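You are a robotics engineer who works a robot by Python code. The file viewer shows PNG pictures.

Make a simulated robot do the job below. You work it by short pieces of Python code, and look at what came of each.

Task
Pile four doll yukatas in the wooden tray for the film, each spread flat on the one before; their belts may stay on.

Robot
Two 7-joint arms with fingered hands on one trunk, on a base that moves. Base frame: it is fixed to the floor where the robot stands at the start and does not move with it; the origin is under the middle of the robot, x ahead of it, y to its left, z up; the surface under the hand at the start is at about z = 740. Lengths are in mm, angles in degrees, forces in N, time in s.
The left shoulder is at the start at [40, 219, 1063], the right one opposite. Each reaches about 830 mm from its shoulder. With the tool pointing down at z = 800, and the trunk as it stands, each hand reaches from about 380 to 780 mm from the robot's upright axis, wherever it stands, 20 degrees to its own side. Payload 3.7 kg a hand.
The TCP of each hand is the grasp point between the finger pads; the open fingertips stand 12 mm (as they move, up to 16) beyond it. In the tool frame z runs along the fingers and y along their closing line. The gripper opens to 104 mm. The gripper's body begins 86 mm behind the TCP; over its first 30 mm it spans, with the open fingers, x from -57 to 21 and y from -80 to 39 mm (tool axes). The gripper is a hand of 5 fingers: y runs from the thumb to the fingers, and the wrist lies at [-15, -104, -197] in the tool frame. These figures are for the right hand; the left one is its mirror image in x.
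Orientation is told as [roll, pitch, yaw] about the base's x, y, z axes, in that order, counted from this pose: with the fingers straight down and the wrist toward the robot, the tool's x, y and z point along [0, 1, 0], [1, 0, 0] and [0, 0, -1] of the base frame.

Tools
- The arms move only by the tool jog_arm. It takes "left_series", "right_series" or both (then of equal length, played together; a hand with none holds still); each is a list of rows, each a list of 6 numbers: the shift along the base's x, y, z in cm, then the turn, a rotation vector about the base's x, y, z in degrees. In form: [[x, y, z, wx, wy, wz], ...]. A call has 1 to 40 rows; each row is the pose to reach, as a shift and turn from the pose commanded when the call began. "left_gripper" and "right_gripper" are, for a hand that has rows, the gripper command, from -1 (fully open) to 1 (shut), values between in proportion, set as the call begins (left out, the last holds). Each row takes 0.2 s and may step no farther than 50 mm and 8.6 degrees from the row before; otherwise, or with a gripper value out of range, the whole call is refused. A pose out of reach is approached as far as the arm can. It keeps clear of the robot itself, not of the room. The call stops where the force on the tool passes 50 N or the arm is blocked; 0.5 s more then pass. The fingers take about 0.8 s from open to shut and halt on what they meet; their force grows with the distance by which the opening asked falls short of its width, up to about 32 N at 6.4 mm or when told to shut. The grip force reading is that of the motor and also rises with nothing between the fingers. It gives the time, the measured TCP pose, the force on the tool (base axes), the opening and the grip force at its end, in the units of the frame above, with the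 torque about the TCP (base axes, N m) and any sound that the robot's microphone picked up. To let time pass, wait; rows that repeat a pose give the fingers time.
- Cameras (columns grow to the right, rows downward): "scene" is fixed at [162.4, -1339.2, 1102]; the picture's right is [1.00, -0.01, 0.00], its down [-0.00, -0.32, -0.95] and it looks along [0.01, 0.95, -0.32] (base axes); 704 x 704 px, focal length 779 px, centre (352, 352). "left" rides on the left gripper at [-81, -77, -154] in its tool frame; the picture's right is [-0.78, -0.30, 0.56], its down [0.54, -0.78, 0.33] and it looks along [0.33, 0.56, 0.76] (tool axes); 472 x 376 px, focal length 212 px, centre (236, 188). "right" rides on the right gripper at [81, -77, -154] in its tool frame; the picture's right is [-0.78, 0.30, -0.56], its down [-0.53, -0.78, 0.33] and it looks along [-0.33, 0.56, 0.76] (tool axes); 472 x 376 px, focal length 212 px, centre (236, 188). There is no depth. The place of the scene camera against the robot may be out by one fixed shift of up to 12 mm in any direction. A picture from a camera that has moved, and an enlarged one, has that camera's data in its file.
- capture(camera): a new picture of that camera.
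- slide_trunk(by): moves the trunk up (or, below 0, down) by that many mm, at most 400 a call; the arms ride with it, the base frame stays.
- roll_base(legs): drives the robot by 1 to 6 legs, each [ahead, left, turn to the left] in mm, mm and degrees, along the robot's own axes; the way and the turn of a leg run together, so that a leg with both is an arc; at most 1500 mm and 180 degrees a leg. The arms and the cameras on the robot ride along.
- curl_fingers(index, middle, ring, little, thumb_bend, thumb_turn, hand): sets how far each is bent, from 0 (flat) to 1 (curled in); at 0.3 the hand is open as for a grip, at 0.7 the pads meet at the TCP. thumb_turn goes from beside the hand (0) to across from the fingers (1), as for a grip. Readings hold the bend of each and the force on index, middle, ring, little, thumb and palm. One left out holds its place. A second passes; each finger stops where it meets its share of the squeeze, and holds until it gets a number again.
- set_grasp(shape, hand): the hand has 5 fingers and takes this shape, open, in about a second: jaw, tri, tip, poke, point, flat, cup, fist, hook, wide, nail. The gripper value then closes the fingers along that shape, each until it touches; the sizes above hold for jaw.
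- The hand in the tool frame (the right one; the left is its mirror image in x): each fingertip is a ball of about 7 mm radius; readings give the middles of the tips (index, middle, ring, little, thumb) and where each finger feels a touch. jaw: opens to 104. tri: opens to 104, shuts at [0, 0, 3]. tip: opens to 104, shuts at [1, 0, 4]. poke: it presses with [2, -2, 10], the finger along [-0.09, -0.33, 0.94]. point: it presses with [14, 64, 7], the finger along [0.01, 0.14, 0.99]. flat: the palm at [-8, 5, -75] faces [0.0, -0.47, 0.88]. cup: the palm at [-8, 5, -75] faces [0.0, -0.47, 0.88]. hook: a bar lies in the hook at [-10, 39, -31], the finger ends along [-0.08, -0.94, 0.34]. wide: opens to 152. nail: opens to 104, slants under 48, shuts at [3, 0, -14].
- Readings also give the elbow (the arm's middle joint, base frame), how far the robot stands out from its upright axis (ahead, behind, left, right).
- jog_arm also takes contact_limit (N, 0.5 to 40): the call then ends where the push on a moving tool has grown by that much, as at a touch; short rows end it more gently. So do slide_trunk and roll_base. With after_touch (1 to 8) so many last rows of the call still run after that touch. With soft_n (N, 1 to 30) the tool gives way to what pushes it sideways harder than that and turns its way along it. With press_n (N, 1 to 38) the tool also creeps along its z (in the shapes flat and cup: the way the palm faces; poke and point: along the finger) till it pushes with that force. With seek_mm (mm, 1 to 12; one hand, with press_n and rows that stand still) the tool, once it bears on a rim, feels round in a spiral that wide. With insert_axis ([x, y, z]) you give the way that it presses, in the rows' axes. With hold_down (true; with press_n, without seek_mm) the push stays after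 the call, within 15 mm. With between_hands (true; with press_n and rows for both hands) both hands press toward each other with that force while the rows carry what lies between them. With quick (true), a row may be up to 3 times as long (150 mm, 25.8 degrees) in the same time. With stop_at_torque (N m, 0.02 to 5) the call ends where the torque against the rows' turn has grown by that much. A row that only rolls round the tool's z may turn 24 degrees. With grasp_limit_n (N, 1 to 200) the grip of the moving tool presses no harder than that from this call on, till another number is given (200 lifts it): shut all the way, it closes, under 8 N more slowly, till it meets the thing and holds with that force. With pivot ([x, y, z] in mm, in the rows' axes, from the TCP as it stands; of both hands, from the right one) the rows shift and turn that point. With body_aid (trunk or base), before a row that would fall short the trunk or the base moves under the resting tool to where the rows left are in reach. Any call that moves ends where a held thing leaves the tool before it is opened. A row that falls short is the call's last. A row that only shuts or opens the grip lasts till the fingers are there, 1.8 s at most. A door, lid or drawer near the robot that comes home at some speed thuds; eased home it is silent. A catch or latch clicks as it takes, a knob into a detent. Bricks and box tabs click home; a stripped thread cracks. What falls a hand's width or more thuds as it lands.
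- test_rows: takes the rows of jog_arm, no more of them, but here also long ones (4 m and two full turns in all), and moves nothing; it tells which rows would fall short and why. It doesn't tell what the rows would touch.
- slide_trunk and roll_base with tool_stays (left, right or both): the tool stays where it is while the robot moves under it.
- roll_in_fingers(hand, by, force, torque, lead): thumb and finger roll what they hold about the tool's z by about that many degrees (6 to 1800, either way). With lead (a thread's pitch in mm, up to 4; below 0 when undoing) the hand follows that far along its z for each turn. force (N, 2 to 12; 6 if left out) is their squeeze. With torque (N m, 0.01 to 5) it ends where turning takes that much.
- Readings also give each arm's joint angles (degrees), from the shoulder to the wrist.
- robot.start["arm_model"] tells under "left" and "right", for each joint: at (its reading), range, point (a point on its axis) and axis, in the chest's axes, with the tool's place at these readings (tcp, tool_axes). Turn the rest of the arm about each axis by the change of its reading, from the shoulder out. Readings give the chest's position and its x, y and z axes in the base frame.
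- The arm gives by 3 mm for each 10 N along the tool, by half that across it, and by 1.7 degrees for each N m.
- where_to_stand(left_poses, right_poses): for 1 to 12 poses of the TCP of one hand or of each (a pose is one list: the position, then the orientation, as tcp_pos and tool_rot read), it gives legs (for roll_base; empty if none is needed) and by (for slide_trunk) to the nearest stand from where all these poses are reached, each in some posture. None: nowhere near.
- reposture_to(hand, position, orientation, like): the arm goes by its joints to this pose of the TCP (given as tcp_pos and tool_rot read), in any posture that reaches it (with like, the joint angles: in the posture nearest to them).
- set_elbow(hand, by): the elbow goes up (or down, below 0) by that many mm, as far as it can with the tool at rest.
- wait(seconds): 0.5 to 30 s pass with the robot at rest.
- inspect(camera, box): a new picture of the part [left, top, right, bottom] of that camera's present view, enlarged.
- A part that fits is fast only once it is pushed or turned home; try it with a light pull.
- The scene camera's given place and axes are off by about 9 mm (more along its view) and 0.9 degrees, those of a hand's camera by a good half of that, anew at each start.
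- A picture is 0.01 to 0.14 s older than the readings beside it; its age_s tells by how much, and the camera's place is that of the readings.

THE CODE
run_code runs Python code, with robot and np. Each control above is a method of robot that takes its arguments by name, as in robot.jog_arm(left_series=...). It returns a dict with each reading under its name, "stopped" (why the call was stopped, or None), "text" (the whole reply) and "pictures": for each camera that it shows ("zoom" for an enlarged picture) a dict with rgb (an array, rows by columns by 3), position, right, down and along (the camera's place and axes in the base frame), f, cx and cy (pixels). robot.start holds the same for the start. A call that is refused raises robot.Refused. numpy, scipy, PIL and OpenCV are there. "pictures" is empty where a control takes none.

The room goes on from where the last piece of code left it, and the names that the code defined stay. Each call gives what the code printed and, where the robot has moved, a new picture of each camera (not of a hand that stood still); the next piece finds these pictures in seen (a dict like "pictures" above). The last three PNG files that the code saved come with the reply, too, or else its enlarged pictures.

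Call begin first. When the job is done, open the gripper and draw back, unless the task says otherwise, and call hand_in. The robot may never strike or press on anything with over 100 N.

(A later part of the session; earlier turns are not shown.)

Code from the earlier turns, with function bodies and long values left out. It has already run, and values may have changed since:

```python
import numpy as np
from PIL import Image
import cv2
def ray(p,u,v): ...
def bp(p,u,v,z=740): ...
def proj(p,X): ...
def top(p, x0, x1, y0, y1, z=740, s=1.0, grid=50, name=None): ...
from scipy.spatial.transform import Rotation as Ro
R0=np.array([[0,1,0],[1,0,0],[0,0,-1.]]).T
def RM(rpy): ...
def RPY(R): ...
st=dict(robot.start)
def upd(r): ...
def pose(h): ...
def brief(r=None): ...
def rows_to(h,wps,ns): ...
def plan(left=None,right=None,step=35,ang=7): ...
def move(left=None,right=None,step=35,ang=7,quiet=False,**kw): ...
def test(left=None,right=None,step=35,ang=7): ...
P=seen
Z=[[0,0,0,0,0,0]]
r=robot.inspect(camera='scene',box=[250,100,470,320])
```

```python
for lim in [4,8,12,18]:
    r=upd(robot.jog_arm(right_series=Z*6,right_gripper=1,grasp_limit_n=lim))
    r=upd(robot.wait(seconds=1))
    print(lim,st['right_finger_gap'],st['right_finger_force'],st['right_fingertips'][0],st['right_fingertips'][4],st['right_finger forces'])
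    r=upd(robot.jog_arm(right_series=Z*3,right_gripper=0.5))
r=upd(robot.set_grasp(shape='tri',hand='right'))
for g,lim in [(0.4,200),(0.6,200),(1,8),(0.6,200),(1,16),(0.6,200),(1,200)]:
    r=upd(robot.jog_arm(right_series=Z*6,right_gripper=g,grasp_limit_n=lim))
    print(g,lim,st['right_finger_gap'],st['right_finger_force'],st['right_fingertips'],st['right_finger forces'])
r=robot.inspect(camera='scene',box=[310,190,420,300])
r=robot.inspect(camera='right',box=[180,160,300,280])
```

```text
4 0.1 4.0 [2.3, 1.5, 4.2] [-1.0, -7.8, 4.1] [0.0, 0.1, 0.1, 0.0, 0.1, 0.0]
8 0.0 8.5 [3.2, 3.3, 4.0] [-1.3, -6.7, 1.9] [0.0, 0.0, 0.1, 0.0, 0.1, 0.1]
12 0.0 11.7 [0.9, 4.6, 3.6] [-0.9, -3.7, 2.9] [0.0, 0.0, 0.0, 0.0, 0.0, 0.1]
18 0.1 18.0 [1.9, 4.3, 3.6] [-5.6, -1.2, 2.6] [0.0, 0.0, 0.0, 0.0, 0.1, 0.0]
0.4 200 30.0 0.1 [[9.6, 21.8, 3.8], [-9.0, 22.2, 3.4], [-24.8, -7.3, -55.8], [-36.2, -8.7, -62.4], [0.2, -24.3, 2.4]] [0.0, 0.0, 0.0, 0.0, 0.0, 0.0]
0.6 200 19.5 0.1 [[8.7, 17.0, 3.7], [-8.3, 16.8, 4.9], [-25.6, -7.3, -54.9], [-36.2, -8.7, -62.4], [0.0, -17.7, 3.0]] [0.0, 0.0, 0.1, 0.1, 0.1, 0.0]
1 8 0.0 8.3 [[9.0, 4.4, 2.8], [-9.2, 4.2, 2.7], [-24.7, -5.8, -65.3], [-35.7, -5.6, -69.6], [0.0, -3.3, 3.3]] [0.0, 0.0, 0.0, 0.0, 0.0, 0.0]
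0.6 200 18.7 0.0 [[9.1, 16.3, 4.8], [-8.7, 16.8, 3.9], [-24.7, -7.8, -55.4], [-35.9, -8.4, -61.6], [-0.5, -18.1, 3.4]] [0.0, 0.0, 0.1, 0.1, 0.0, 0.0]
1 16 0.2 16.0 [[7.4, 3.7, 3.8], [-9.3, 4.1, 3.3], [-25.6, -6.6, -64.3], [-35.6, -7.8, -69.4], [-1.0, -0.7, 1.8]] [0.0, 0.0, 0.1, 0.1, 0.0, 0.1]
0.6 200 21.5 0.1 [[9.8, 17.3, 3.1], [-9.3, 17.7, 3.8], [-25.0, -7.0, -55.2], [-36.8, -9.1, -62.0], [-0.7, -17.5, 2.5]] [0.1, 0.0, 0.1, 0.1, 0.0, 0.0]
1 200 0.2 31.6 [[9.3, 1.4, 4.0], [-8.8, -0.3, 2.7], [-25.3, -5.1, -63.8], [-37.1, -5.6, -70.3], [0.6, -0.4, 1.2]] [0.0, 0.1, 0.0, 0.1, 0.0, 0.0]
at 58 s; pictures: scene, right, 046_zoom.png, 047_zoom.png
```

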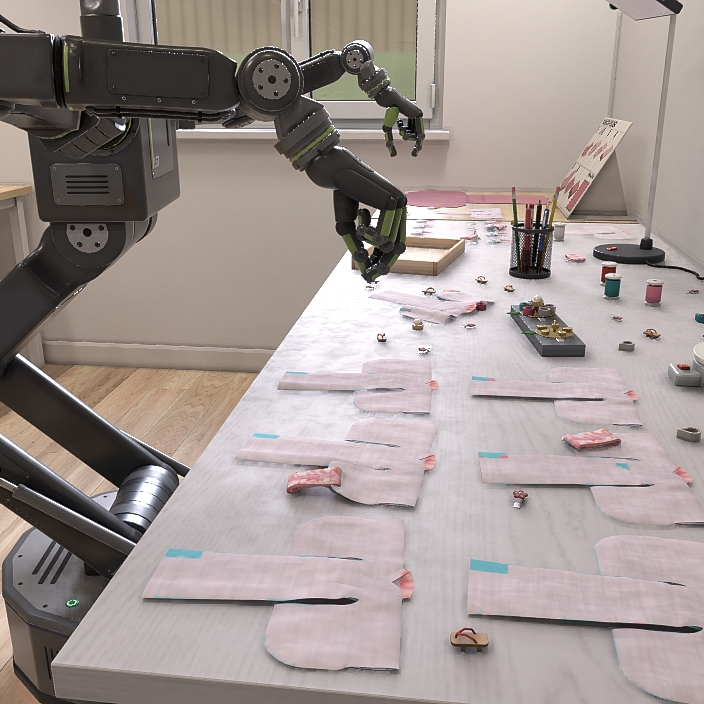

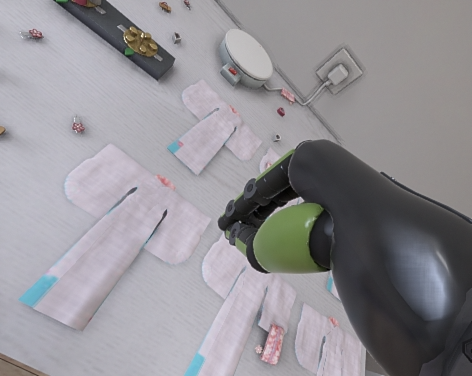

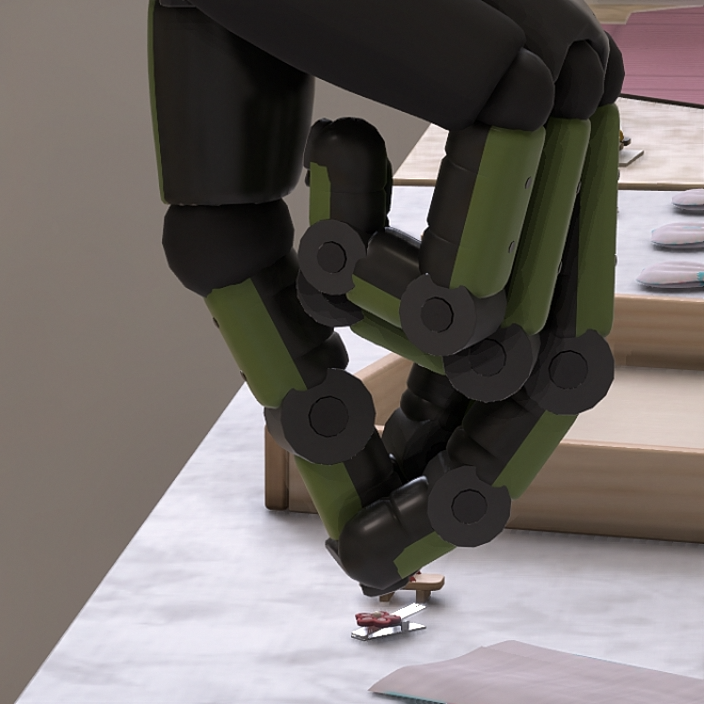

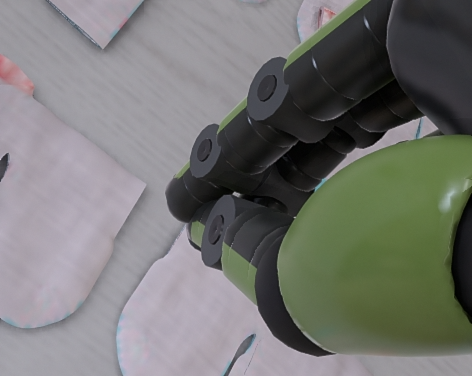

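```python
r=upd(robot.jog_arm(right_series=Z*3,right_gripper=0.3))
r=upd(robot.set_grasp(shape='tip',hand='right'))
def Rz(a): return Ro.from_euler('z',a,degrees=True).as_matrix()
def Rx(a): return Ro.from_euler('x',a,degrees=True).as_matrix()
def Ry(a): return Ro.from_euler('y',a,degrees=True).as_matrix()
def handR(h,head,yaw=20,roll=8,pitch=0):
    s=1 if h=='right' else -1
    return Rz(head)@Ry(pitch)@Rz(s*yaw)@Rx(s*roll)@R0
def pair(c,head,half=66,**k):
    c=np.array(c,float); v=Rz(head)@np.array([0,1.,0])
    return dict(left=(c+half*v,handR('left',head,**k)),right=(c-half*v,handR('right',head,**k)))
print(handR('right',0)@np.array([81,-77,-154]),handR('left',0)@np.array([-81,-77,-154]))
test(**pair([270,3,960],0,half=100))
test(**pair([270,3,900],0,half=66))
test(**pair([270,3,900],0,half=50))
```

```text
[-92.45995297  28.89869416 163.77430376] [-92.45995297 -28.89869416 163.77430376]
every row is in reach
left fingertips at the last pose, as now bent (base frame): [[290.0, 94.0, 957.0], [270.0, 118.0, 1006.0], [272.0, 135.0, 1012.0], [276.0, 147.0, 1017.0], [246.0, 110.0, 958.0]]
right fingertips at the last pose, as now bent (base frame): [[324.0, -75.0, 958.0], [272.0, -111.0, 1005.0], [274.0, -128.0, 1012.0], [277.0, -140.0, 1016.0], [214.0, -115.0, 958.0]]
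every row is in reach
left fingertips at the last pose, as now bent (base frame): [[290.0, 60.0, 897.0], [270.0, 84.0, 946.0], [272.0, 101.0, 952.0], [276.0, 113.0, 957.0], [246.0, 76.0, 898.0]]
right fingertips at the last pose, as now bent (base frame): [[324.0, -41.0, 898.0], [272.0, -77.0, 945.0], [274.0, -94.0, 952.0], [277.0, -106.0, 956.0], [214.0, -81.0, 898.0]]
every row is in reach
left fingertips at the last pose, as now bent (base frame): [[290.0, 44.0, 897.0], [270.0, 68.0, 946.0], [272.0, 85.0, 952.0], [276.0, 97.0, 957.0], [246.0, 60.0, 898.0]]
right fingertips at the last pose, as now bent (base frame): [[324.0, -25.0, 898.0], [272.0, -61.0, 945.0], [274.0, -78.0, 952.0], [277.0, -90.0, 956.0], [214.0, -65.0, 898.0]]
at 62 s; pictures: scene, right
```

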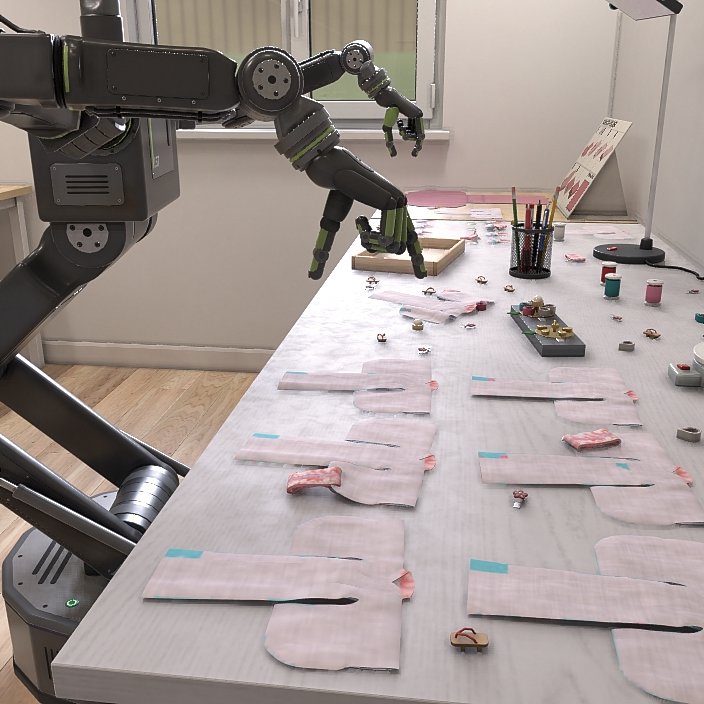

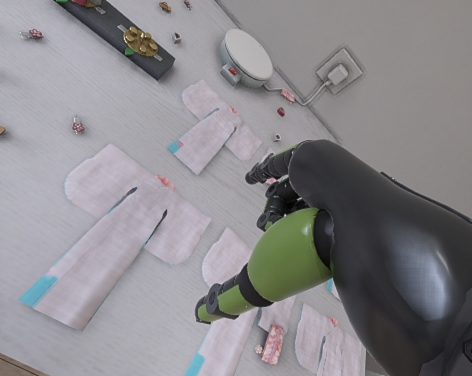

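```python
def base(): return np.array(st['robot x, y, heading'],float)
def drive(x,y,h,turn_first=False,**k):
    b=base(); legs=[]
    dh=h-b[2]
    d=Rz(-(h if turn_first else b[2]))@np.array([x-b[0],y-b[1],0])
    L=[[float(d[0]),float(d[1]),0]] if np.hypot(d[0],d[1])>3 else []
    T=[[0,0,float(dh)]] if abs(dh)>0.5 else []
    legs=T+L if turn_first else L+T
    r=upd(robot.roll_base(legs=legs,**k)); brief(); return r
r=move(**pair([230,3,1000],0,half=90),left_gripper=0.5,right_gripper=0.5)
for h in('left','right'): print(st[h+'_joint angles'],st[h+'_elbow'])
```

```text
left [230.6, 90.3, 1000.6] [-7.8, -0.2, -19.9] F [0.4, 0.9, 0.8] gap 25.5 ff 0.0
right [229.9, -83.2, 997.5] [8.0, 0.1, 19.9] F [-0.7, -0.1, -0.1] gap 25.0 ff 0.1
t 67.2 stopped None base [-229.6, 2.8, -0.1] chest [-225.5, 0.3, 1058.6]
[93.8, 43.1, -67.0, 114.9, 78.1, -83.6, 54.3] [56.9, 422.9, 1081.1]
[78.1, 34.2, -47.4, 115.0, -111.4, 98.4, -129.2] [82.1, -386.2, 1017.1]
at 67 s; pictures: scene, right, left
```

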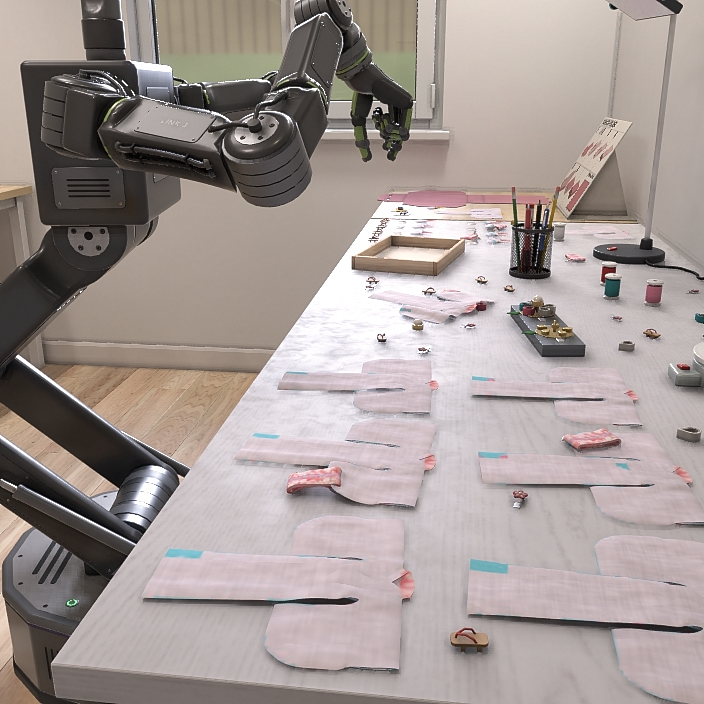

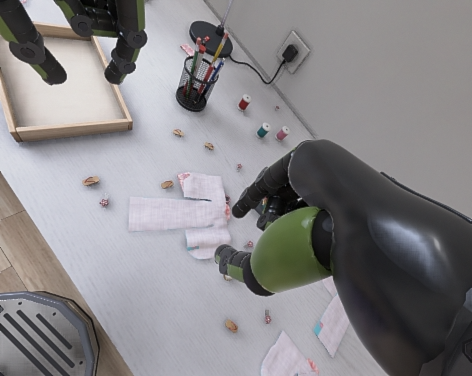

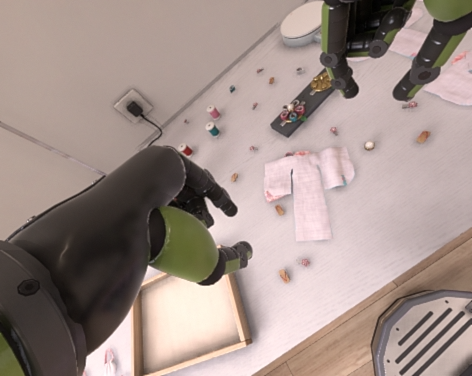

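```python
r=drive(-70,20,45,turn_first=True)
TC=np.array([318,337.5,0]); TH=68.8
U=Rz(TH)@np.array([1.,0,0]); V=Rz(TH)@np.array([0,1.,0])
def tp(a,z,b=0): return TC+a*U+b*V+np.array([0,0,z])
def path(cs,head,**k):
    ps=[pair(c,head,**k) for c in cs]
    return dict(left=[p['left'] for p in ps],right=[p['right'] for p in ps])
test(**path([tp(-100,1000),tp(-100,930),tp(0,820),tp(85,765),tp(85,900)],TH))
```

```text
left [194.8, 404.7, 1002.2] [-7.9, 0.0, 24.9] F [-0.6, 0.2, -1.1] gap 25.5 ff 0.0
right [318.0, 280.4, 998.4] [8.0, 0.1, 64.7] F [-0.2, 0.4, 0.3] gap 25.0 ff 0.0
t 71.3 stopped None base [-65.1, 13.8, 45.0] chest [-63.7, 19.6, 1058.6]
right hand would fall short: row 13, 14, 15, 16, 17, 18 (row 13: joint 7 at its end (1 is at the shoulder); short by 35.0 mm and 1.0 degrees; another posture of the arm reaches the last pose; with body_aid the robot looks for a place from which the rows are in reach)
left fingertips at the last pose, as now bent (base frame): [[301.0, 455.0, 896.0], [273.0, 447.0, 945.0], [258.0, 456.0, 950.0], [249.0, 463.0, 956.0], [274.0, 424.0, 896.0]]
right fingertips at the last pose, as now bent (base frame): [[410.0, 412.0, 896.0], [425.0, 387.0, 945.0], [443.0, 384.0, 952.0], [454.0, 383.0, 956.0], [409.0, 371.0, 897.0]]
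at 71 s; pictures: scene, right, left
```

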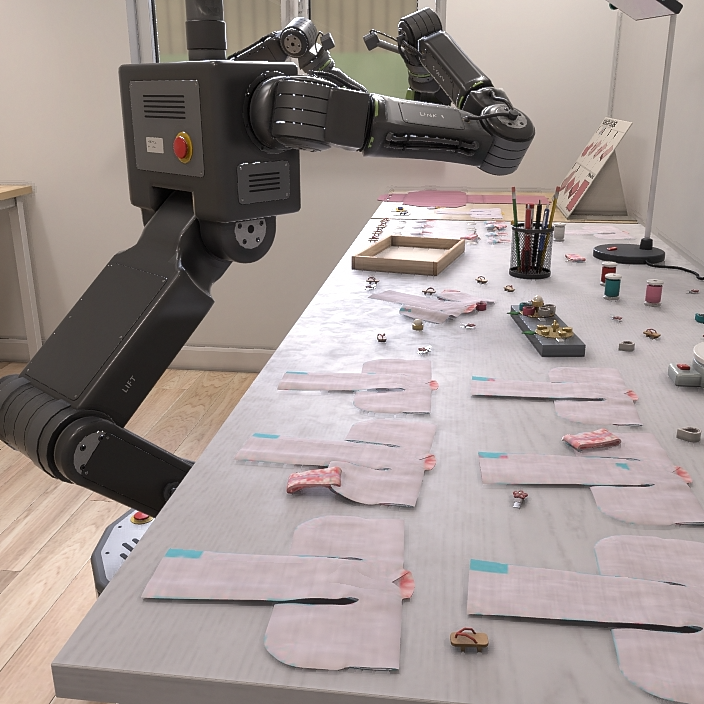

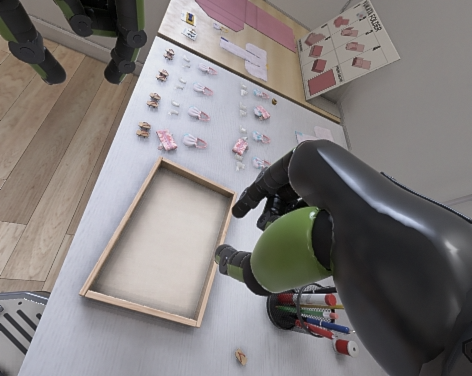

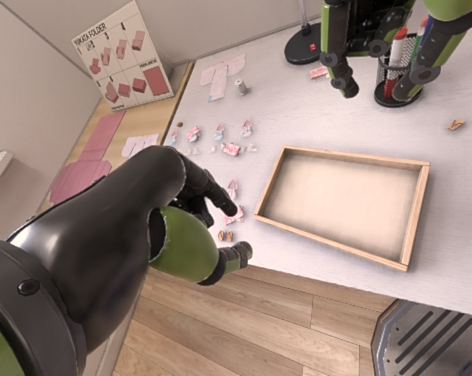

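```python
PL2=seen['left'];PR2=seen['right']
zl=robot.inspect(camera='left',box=[240,125,445,285])['pictures']['zoom']
zr=robot.inspect(camera='right',box=[50,145,290,335])['pictures']['zoom']
top(zl,150,480,170,510,z=770,s=3,name='t1.png');
top(zr,150,480,170,510,z=770,s=3,name='t2.png');
```

```text
at 71 s; pictures: t1.png, t2.png
```

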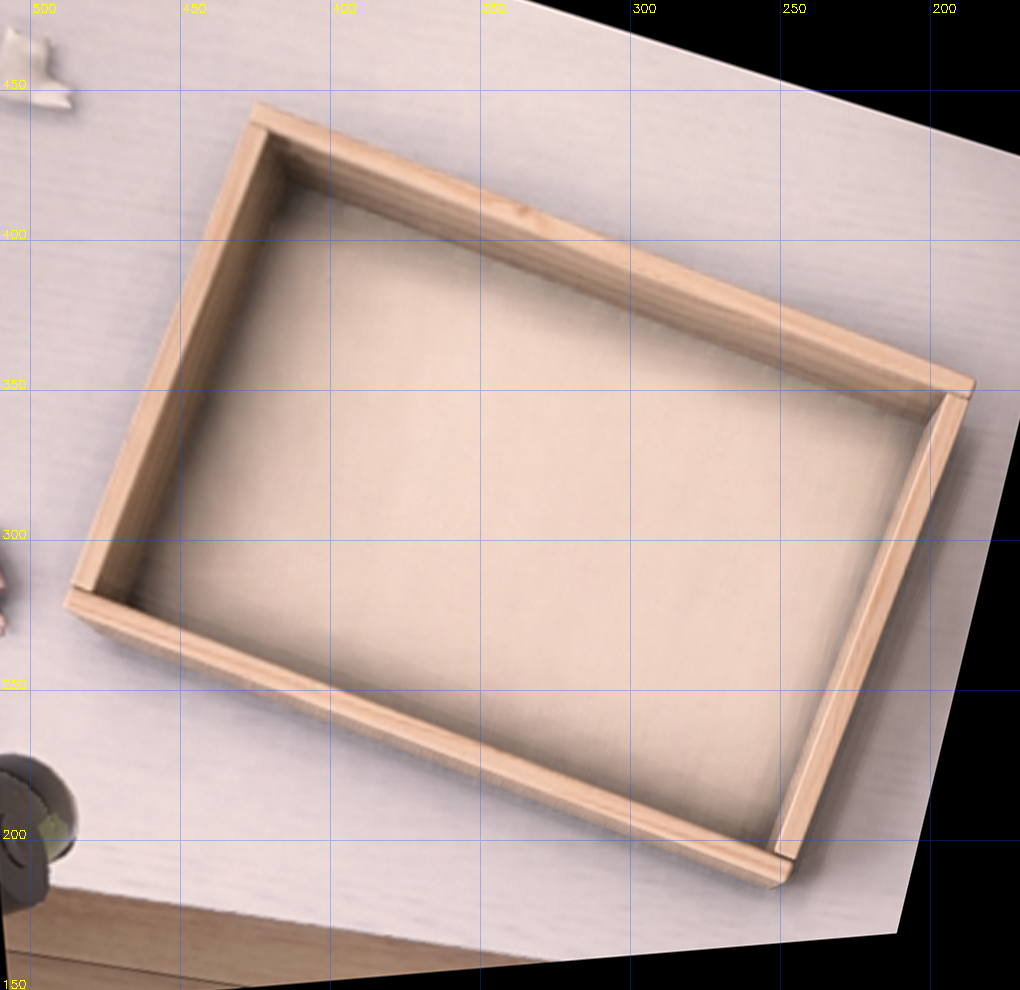

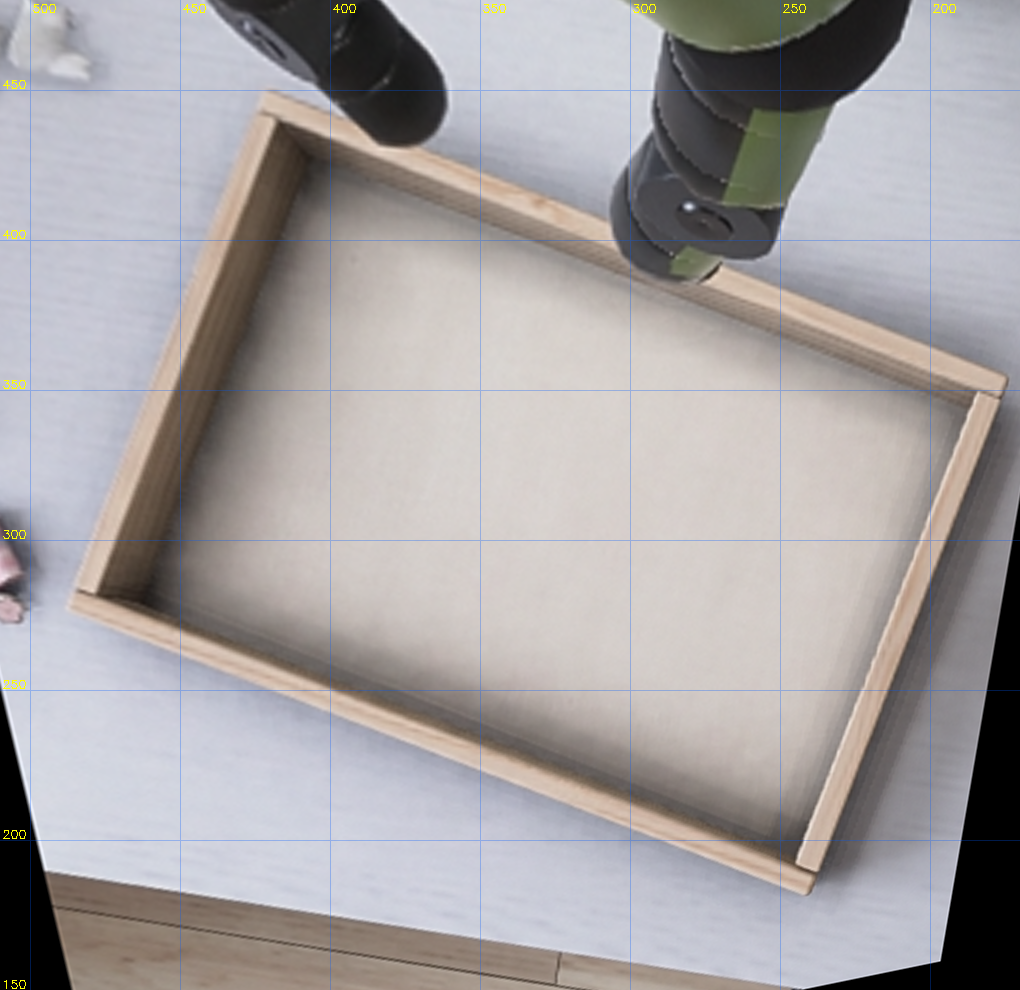

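```python
TC=np.array([316,334,0]); TH=69.0
U=Rz(TH)@np.array([1.,0,0]); V=Rz(TH)@np.array([0,1.,0])
r=drive(-230,0,-6)
r=drive(-240,-365,-6)
def rel(a,b,z):
    B=base(); return np.array([B[0],B[1],0])+Rz(B[2])@np.array([a,b,z])
r=move(left=(rel(460,230,1020),handR('left',-6)),right=(rel(480,-250,1020),handR('right',-6)))
j=st['right_joint angles']; print(j)
like=j[:4]+[j[4]+180,-j[5],j[6]+180]
try:
    r=upd(robot.reposture_to(hand='right',position=st['right_tcp_pos'],orientation=st['right_tool_rot'],like=like)); brief()
except robot.Refused as e: print('refused',e)
for h in('left','right'): print(st[h+'_joint angles'],st[h+'_elbow'])
```

```text
left [232.9, 42.0, 1002.0] [-7.8, -0.1, -26.5] F [0.2, -1.0, 0.2] gap 25.5 ff 0.0
right [212.5, -131.9, 998.8] [8.1, 0.0, 13.4] F [0.7, -0.4, 0.2] gap 25.0 ff 0.0
t 74.9 stopped None base [-232.7, 2.8, -6.5] chest [-230.8, 3.7, 1058.9]
left [226.3, -317.4, 1001.3] [-7.9, -0.2, -26.5] F [0.0, 0.1, -0.1] gap 25.5 ff 0.1
right [206.2, -492.1, 996.8] [8.1, 0.0, 13.4] F [0.5, -0.6, -0.4] gap 25.0 ff 0.0
t 77.7 stopped None base [-237.5, -353.3, -6.5] chest [-236.8, -355.8, 1058.9]
left [244.1, -175.3, 1019.0] [-8.0, -0.3, -26.0] F [-0.1, -0.3, 0.3] gap 25.5 ff 0.0
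right [209.0, -655.2, 1019.1] [8.1, 0.1, 14.0] F [0.2, 0.7, -0.9] gap 25.0 ff 0.1
t 79.2 stopped None base [-237.5, -353.3, -6.5] chest [-237.9, -354.6, 1059.3]
[74.1, 54.9, -36.9, 105.8, -98.2, 94.0, -154.7]
left [244.2, -175.8, 1019.5] [-8.0, 0.1, -25.8] F [-0.1, -0.3, -0.6] gap 25.5 ff 0.2
right [208.5, -655.5, 1020.4] [8.1, 0.2, 14.0] F [-0.2, 0.8, 0.4] gap 24.9 ff 0.0
t 84.5 stopped None base [-237.5, -353.3, -6.5] chest [-237.9, -354.9, 1064.3]
[90.7, 63.5, -60.6, 111.5, 89.4, -82.0, 32.1] [12.5, 115.0, 1075.9]
[80.2, 59.4, -47.1, 105.9, 85.8, -87.7, 25.6] [-81.8, -860.4, 1043.6]
at 85 s; pictures: scene, right, left
```

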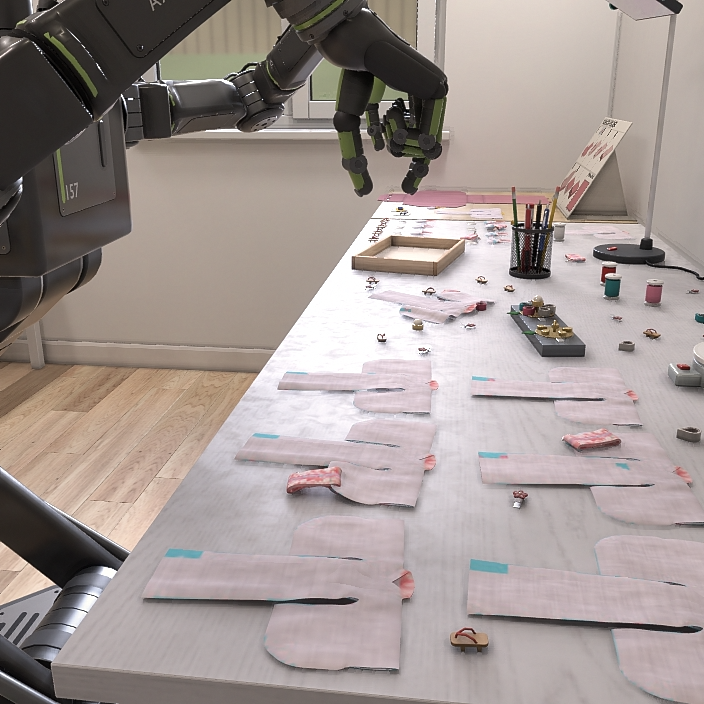

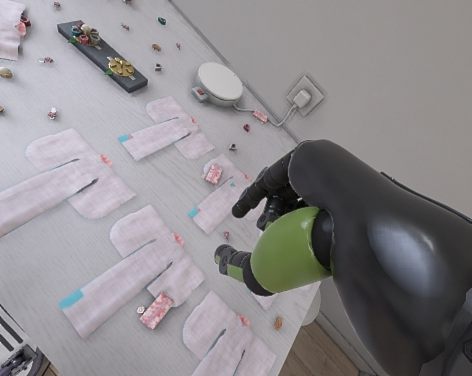

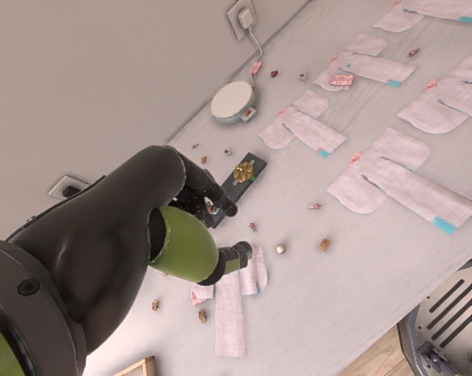

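```python
r=move(**path([[254,-415.5,900],[254,-415.5,810]],-6),left_gripper=0.55,right_gripper=0.55)
for h in('left','right'): print(st[h+'_joint angles'],st[h+'_elbow'])
def tips(h):
    p,R=pose(h); f=np.array(st[h+'_fingertips']); return p+f[[0,4]]@R.T
def mark(im,pts,x1,y1,s,col=(255,0,0)):
    for p in pts: cv2.circle(im,(int((y1-p[1])*s),int((x1-p[0])*s)),int(7*s),col,1)
def views(x0,x1,y0,y1,z=742,s=3,pts=None,name='v.png',grid=50):
    ims=[]
    for h in('left','right'):
        p=robot.capture(camera=h)['pictures'][h]
        im=top(p,x0,x1,y0,y1,z=z,s=s,grid=grid)
        mark(im,np.vstack([tips('left'),tips('right')]) if pts is None else pts,x1,y1,s); ims.append(im)
    Image.fromarray(np.hstack(ims)).save(name)
views(60,320,-540,-290,s=2.8)
print(tips('left'),tips('right'))
```

```text
left [261.7, -349.9, 813.0] [-8.0, 0.1, -25.8] F [0.2, 0.5, -0.9] gap 23.6 ff 0.0
right [249.6, -479.7, 806.3] [8.0, 0.2, 14.0] F [-0.3, -0.6, -0.1] gap 23.7 ff 0.1
t 87.1 stopped None base [-237.5, -353.3, -6.5] chest [-235.6, -354.1, 1057.2]
[72.9, 38.9, -78.5, 109.9, 52.7, -66.2, 56.7] [93.8, 13.4, 986.6]
[63.6, 37.9, -67.6, 109.3, 50.5, -70.4, 49.2] [-7.2, -781.3, 951.0]
[[ 278.35881448 -358.61788829  808.70904162]
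 [ 243.07607738 -342.45871498  809.49617589]] [[ 267.5471177  -474.85566296  802.24619129]
 [ 230.42882943 -483.87583336  802.91641687]]
at 87 s; pictures: scene, right, left, v.png
```

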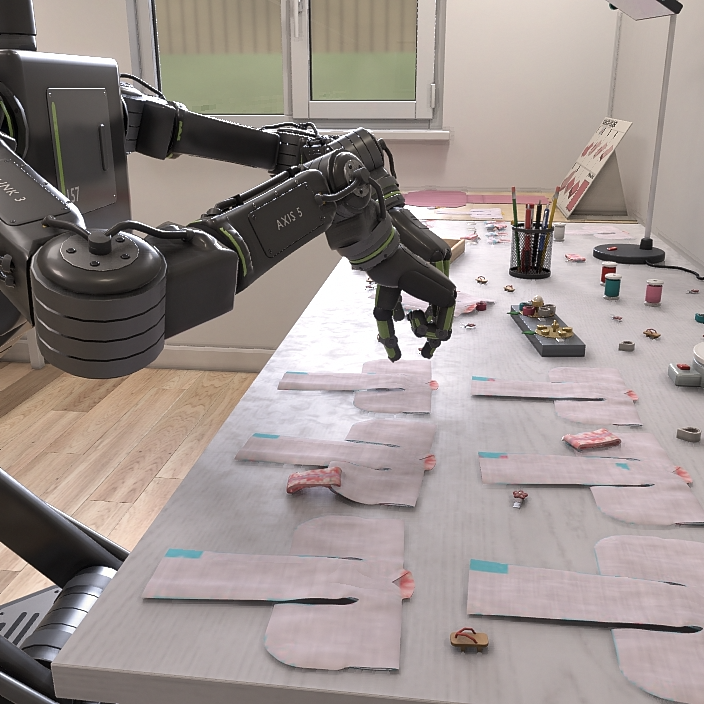

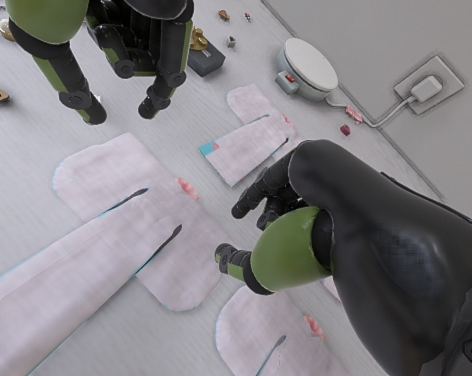

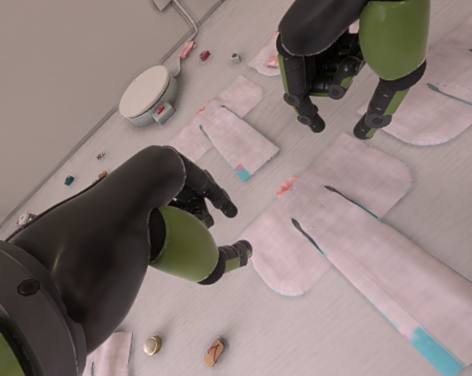

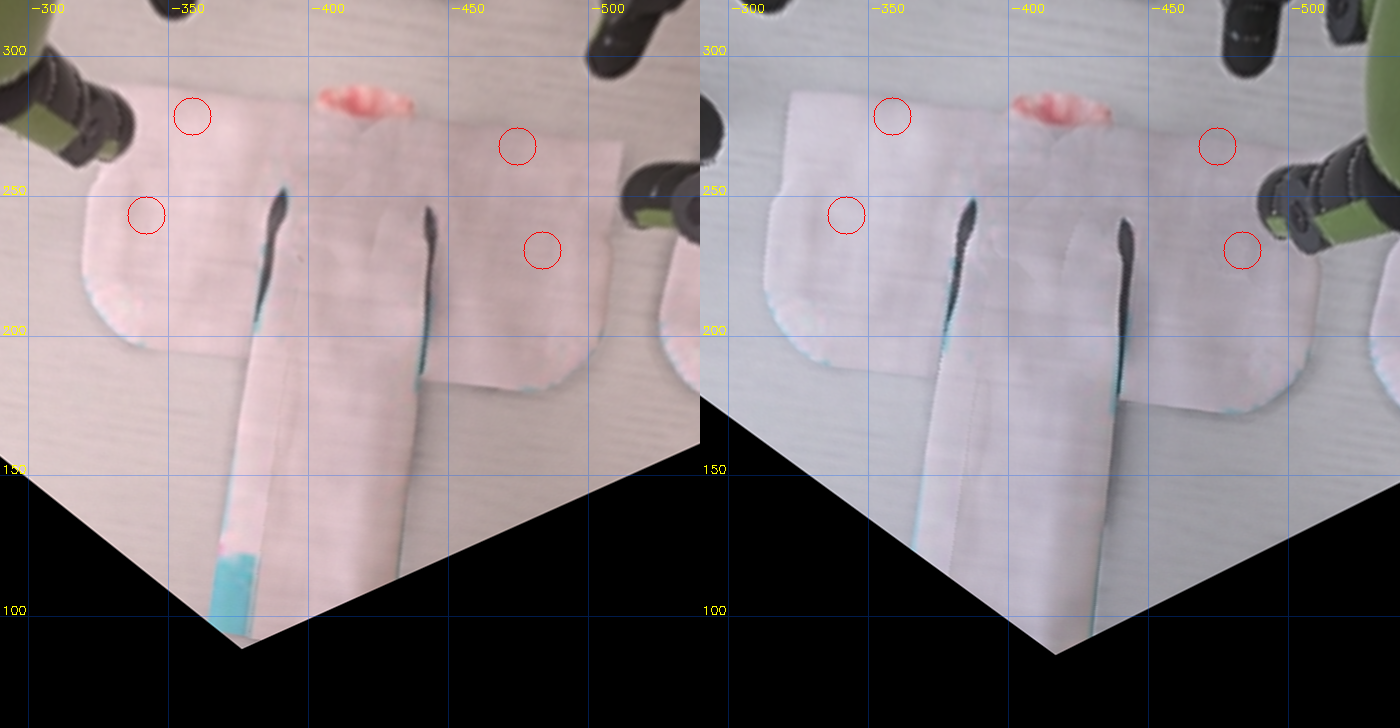

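```python
r=move(**pair([253,-415.5,768],-6),step=12)
r=move(**pair([253,-415.5,760],-6),step=4,contact_limit=3)
r=upd(robot.jog_arm(left_series=Z*4,right_series=Z*4,press_n=3)); print(r['text'])
print(tips('left'),tips('right'))
views(160,320,-540,-290,s=2.8)
r=robot.inspect(camera='scene',box=[345,330,460,445])
```

```text
left [259.5, -349.8, 767.0] [-7.8, -0.1, -26.4] F [0.3, 0.8, 0.2] gap 23.6 ff 0.1
right [244.6, -480.3, 769.6] [8.1, -0.4, 14.1] F [-0.3, 0.5, -0.3] gap 23.7 ff 0.1
t 88.4 stopped None base [-237.5, -353.3, -6.5] chest [-235.6, -354.2, 1057.2]
left [259.9, -349.7, 759.1] [-8.0, 0.2, -25.9] F [0.1, 0.1, 0.0] gap 23.6 ff 0.0
right [245.8, -483.9, 761.3] [8.1, 0.2, 14.0] F [0.3, 0.1, 0.7] gap 23.7 ff 0.0
t 89.4 stopped None base [-237.5, -353.3, -6.5] chest [-235.5, -354.1, 1057.2]
t: 90.6
left_tcp_pos: [260.6, -350.3, 753.5]
left_tool_rot: [-8.0, 0.3, -26.0]
left_contact_force: [-0.5, 0.2, 0.2]
left_mean force: [-0.23, 0.07, -0.2]
left_ft_torque: [0.0, 0.01, 0.0]
left_finger_gap: 23.6
left_finger_force: 0.1
left_shape: tip
left_bend: [0.61, 0.93, 0.95, 0.96, 0.61, 1.0]
left_finger forces: [0.0, 0.1, 0.0, 0.0, 0.0, 0.0]
left_fingertips: [[0.0, 18.8, 4.3], [8.7, -4.0, -46.5], [24.9, -6.5, -54.4], [37.3, -7.8, -61.7], [-0.9, -20.0, 3.7]]
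left_joint angles: [66.2, 38.0, -80.8, 107.1, 45.3, -61.1, 57.5]
left_elbow: [86.3, 8.5, 953.7]
right_tcp_pos: [244.5, -483.2, 754.7]
right_tool_rot: [8.1, 0.1, 14.0]
right_contact_force: [0.7, 0.1, 0.5]
right_mean force: [0.3, 0.07, 0.08]
right_ft_torque: [-0.01, 0.0, -0.01]
right_finger_gap: 23.7
right_finger_force: 0.1
right_shape: tip
right_bend: [0.6, 0.93, 0.95, 0.96, 0.61, 1.0]
right_finger forces: [0.1, 0.0, 0.1, 0.0, 0.0, 0.0]
right_fingertips: [[-0.2, 18.6, 4.0], [-7.9, -3.8, -47.5], [-24.8, -7.2, -55.9], [-36.5, -7.6, -61.8], [0.1, -19.6, 3.5]]
right_joint angles: [57.7, 38.4, -69.5, 107.6, 45.1, -64.8, 48.9]
right_elbow: [-25.1, -785.7, 923.4]
left joints allow a turn about the tool's z of: [190.0, -140.0]
right joints allow a turn about the tool's z of: [140.0, -190.0]
trunk travel left (down, up): [-296.0, 175.0]
robot x, y, heading: [-237.5, -353.3, -6.5]
stands out: [548.0, 400.0, 465.0, 473.0]
chest position: [-235.6, -354.2, 1057.2]
chest axes: [[0.9935, -0.1137, -0.0019], [0.1137, 0.9935, 0.0001], [0.0019, -0.0003, 1.0]]
[[ 277.21471662 -359.06936907  749.14346955]
 [ 241.9912825  -342.78844257  750.06603172]] [[ 262.45227225 -478.34720327  750.67926809]
 [ 225.33313286 -487.36855196  751.28322101]]
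at 91 s; pictures: scene, right, left, v.png
```

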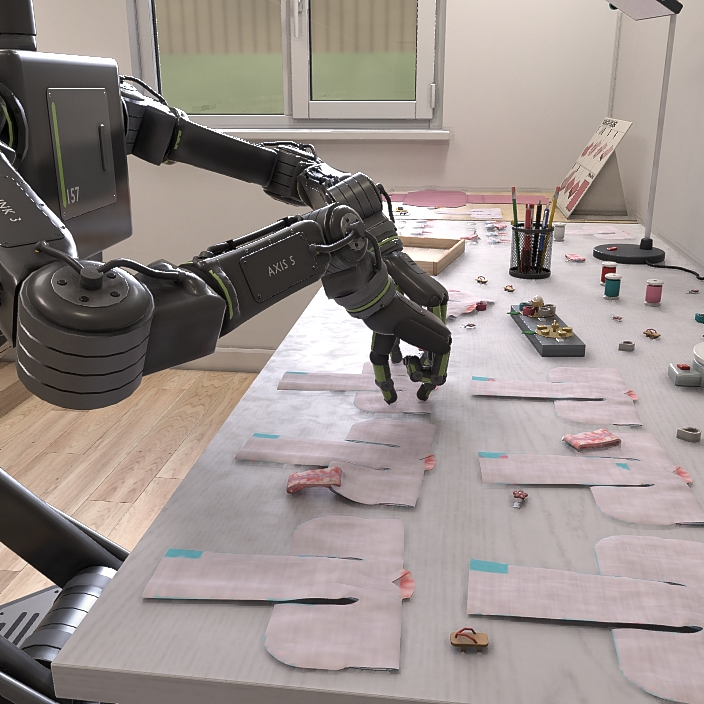

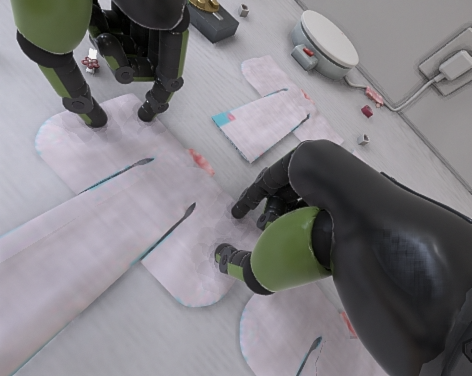

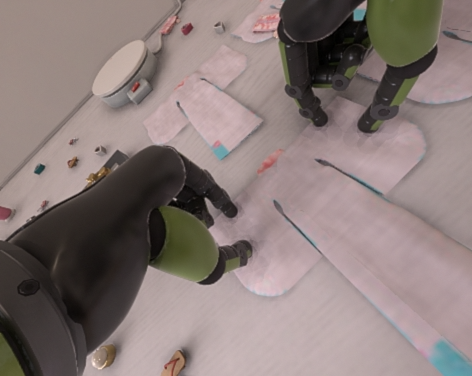

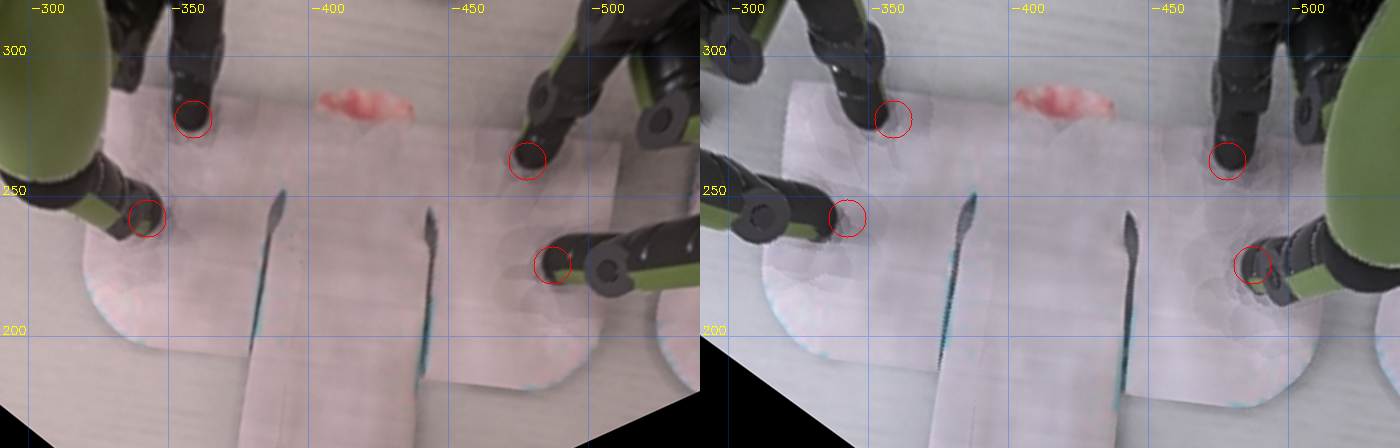

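```python
r=upd(robot.jog_arm(left_series=Z*8,right_series=Z*8,press_n=3)); brief()
for h in('left','right'): print(st[h+'_mean force'],st[h+'_finger forces'],st[h+'_fingertips'][0],st[h+'_fingertips'][4])
print(tips('left'),tips('right'))
r=robot.inspect(camera='scene',box=[345,330,460,445])
r=robot.inspect(camera='right',box=[30,60,190,190])
r=robot.inspect(camera='left',box=[280,60,440,190])
```

```text
left [260.4, -350.7, 753.0] [-8.0, 0.2, -26.0] F [-0.5, 0.9, 3.6] gap 21.5 ff 0.1
right [245.1, -483.0, 753.0] [8.1, 0.1, 14.1] F [-0.4, 0.2, 2.5] gap 22.8 ff 0.1
t 92.7 stopped None base [-237.5, -353.3, -6.5] chest [-237.9, -355.2, 1057.2]
[0.12, 0.37, 2.54] [0.0, 0.0, 0.0, 0.0, 0.0, 0.1] [0.0, 17.5, 3.7] [-0.9, -20.0, 3.7]
[0.18, -0.17, 2.27] [0.0, 0.1, 0.0, 0.0, 0.0, 0.1] [-0.2, 18.6, 4.0] [0.5, -19.3, 3.0]
[[ 275.89156962 -358.82866712  749.27494407]
 [ 241.79669674 -343.19108327  749.53109852]] [[ 263.04377518 -478.11587805  748.97926809]
 [ 226.15302102 -486.81292885  750.1340689 ]]
at 93 s; pictures: scene, 079_zoom.png, 080_zoom.png, 081_zoom.png
```

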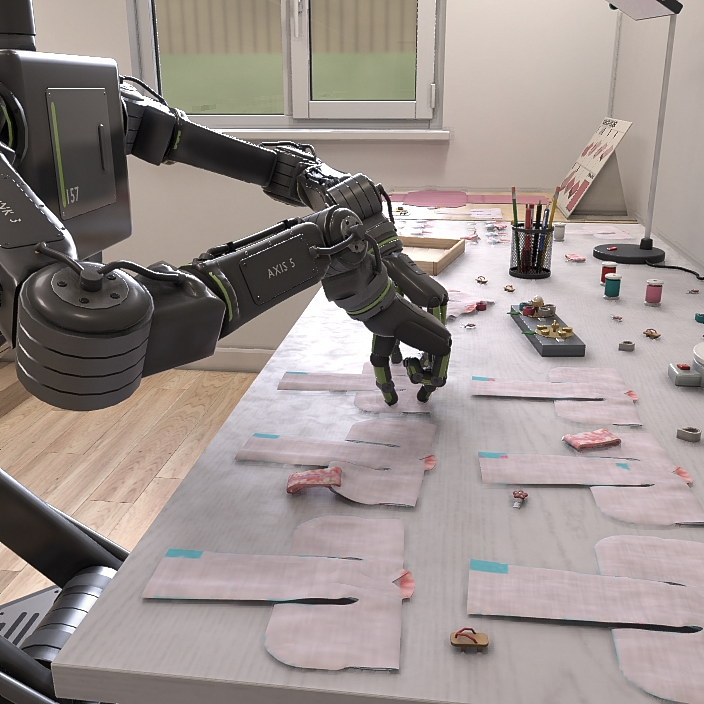

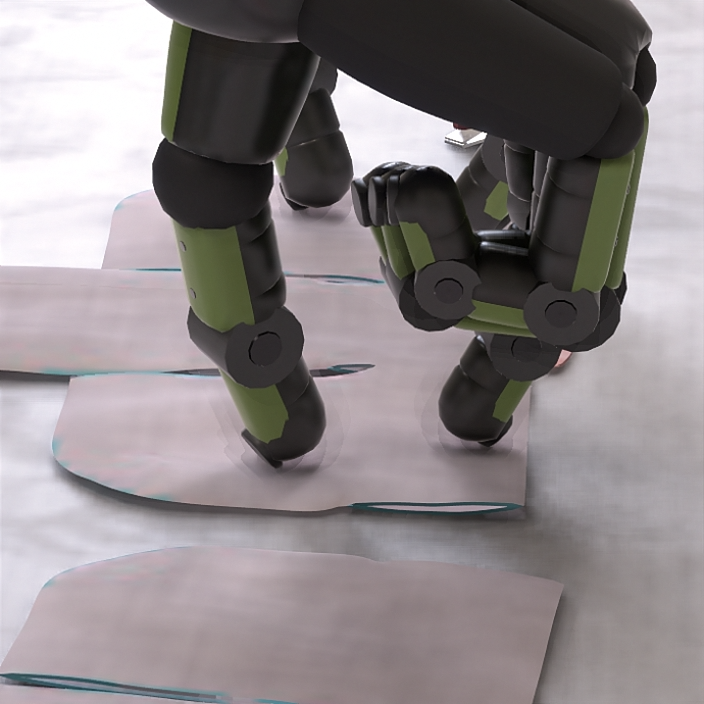

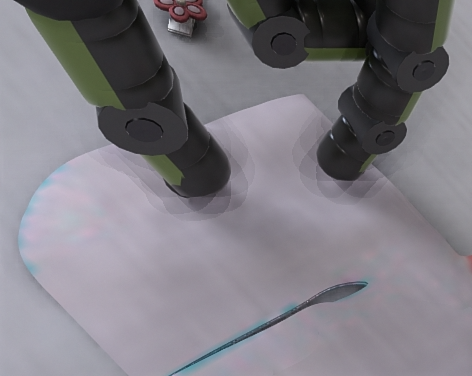

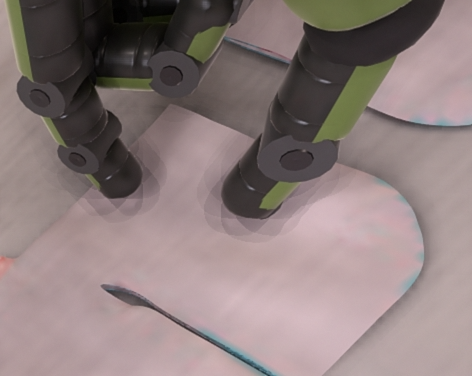

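```python
r=upd(robot.jog_arm(left_series=Z*7,right_series=Z*7,press_n=3,left_gripper=1,right_gripper=1,grasp_limit_n=8)); brief()
def fi():
    for h in('left','right'): print(h,st.get(h+'_mean force'),st[h+'_finger forces'],st[h+'_fingertips'][0],st[h+'_fingertips'][4])
fi()
r=robot.inspect(camera='scene',box=[345,330,460,445])
r=robot.inspect(camera='right',box=[30,60,190,190])
r=robot.inspect(camera='left',box=[280,60,440,190])
```

```text
left [260.0, -350.4, 753.4] [-8.1, 0.2, -26.0] F [-0.3, 0.1, 3.2] gap 0.0 ff 7.8
right [245.4, -483.2, 753.3] [8.2, 0.3, 14.1] F [-0.6, 0.3, 2.5] gap 0.0 ff 8.0
t 94.6 stopped None base [-237.5, -353.3, -6.5] chest [-237.7, -355.3, 1057.2]
left [-0.47, -0.05, 3.58] [0.0, 0.0, 0.0, 0.0, 0.0, 0.0] [-1.2, 4.3, 4.6] [-0.5, -6.6, 2.7]
right [0.08, 0.41, 3.39] [0.0, 0.0, 0.1, 0.0, 0.0, 0.0] [4.6, 3.9, 4.8] [1.2, -8.0, 2.5]
at 97 s; pictures: scene, right, left, 084_zoom.png, 085_zoom.png, 086_zoom.png
```

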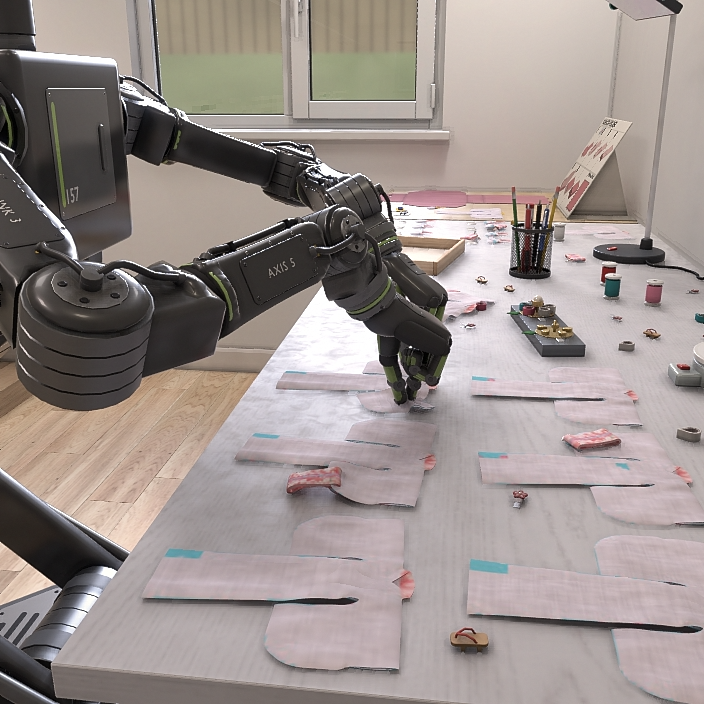

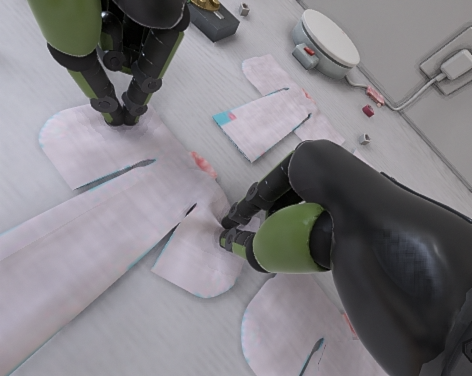

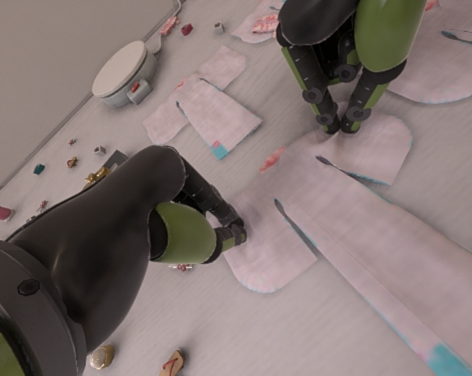

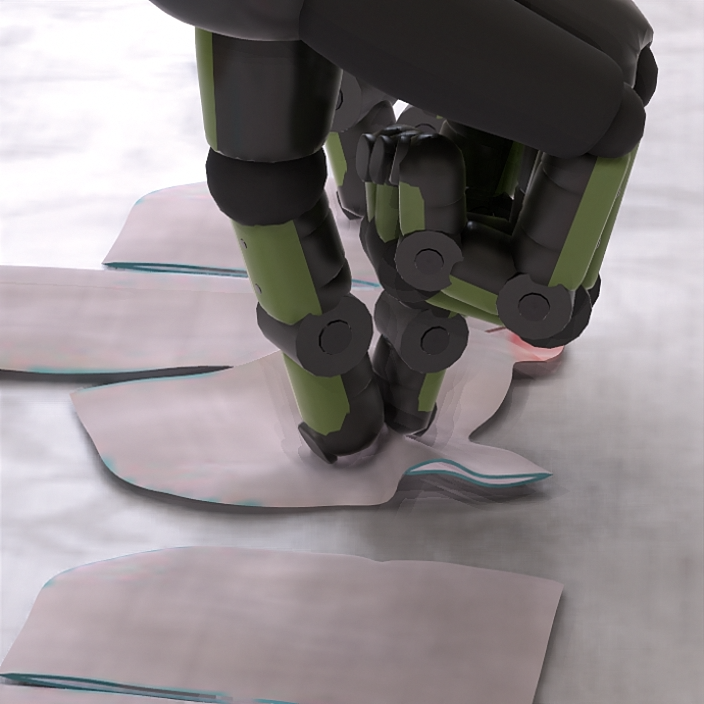

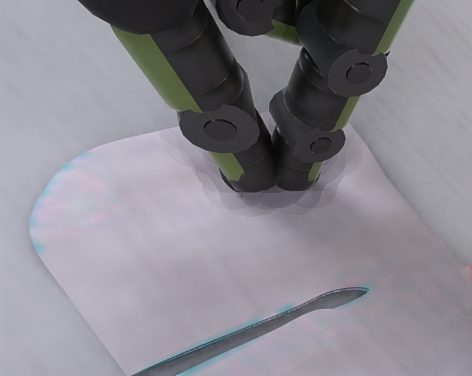

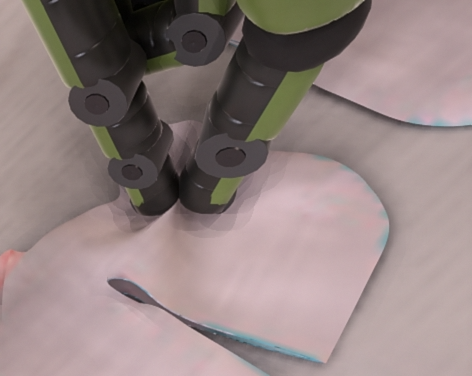

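```python
def jog(l=None,r=None,n=3,quiet=False,**k):
    a={}
    for h,d in(('left',l),('right',r)):
        if d is not None: a[h+'_series']=[[float(x)*i/n/10 for x in d]+[0,0,0] for i in range(1,n+1)]
    o=upd(robot.jog_arm(**a,**k))
    if not quiet: brief()
    return o
jog([0,0,20],[0,0,20],n=4); fi()
r=robot.inspect(camera='scene',box=[345,330,460,445])
r=robot.inspect(camera='right',box=[30,60,190,190])
r=robot.inspect(camera='left',box=[280,60,440,190])
```

```text
left [259.7, -349.2, 771.6] [-8.1, 0.2, -26.0] F [0.0, 0.0, -0.1] gap 0.0 ff 8.4
right [245.1, -484.1, 774.5] [8.2, 0.2, 14.1] F [-0.4, -0.8, 1.3] gap 0.0 ff 7.8
t 100.1 stopped None base [-237.5, -353.3, -6.5] chest [-236.0, -356.4, 1058.9]
left [-0.47, -0.05, 3.58] [0.0, 0.0, 0.0, 0.1, 0.1, 0.0] [-1.8, 2.3, 3.3] [-0.1, -6.9, 3.8]
right [0.08, 0.41, 3.39] [0.1, 0.1, 0.0, 0.0, 0.0, 0.0] [4.6, 3.9, 4.8] [0.7, -7.5, 4.7]
at 102 s; pictures: scene, right, left, 089_zoom.png, 090_zoom.png, 091_zoom.png
```

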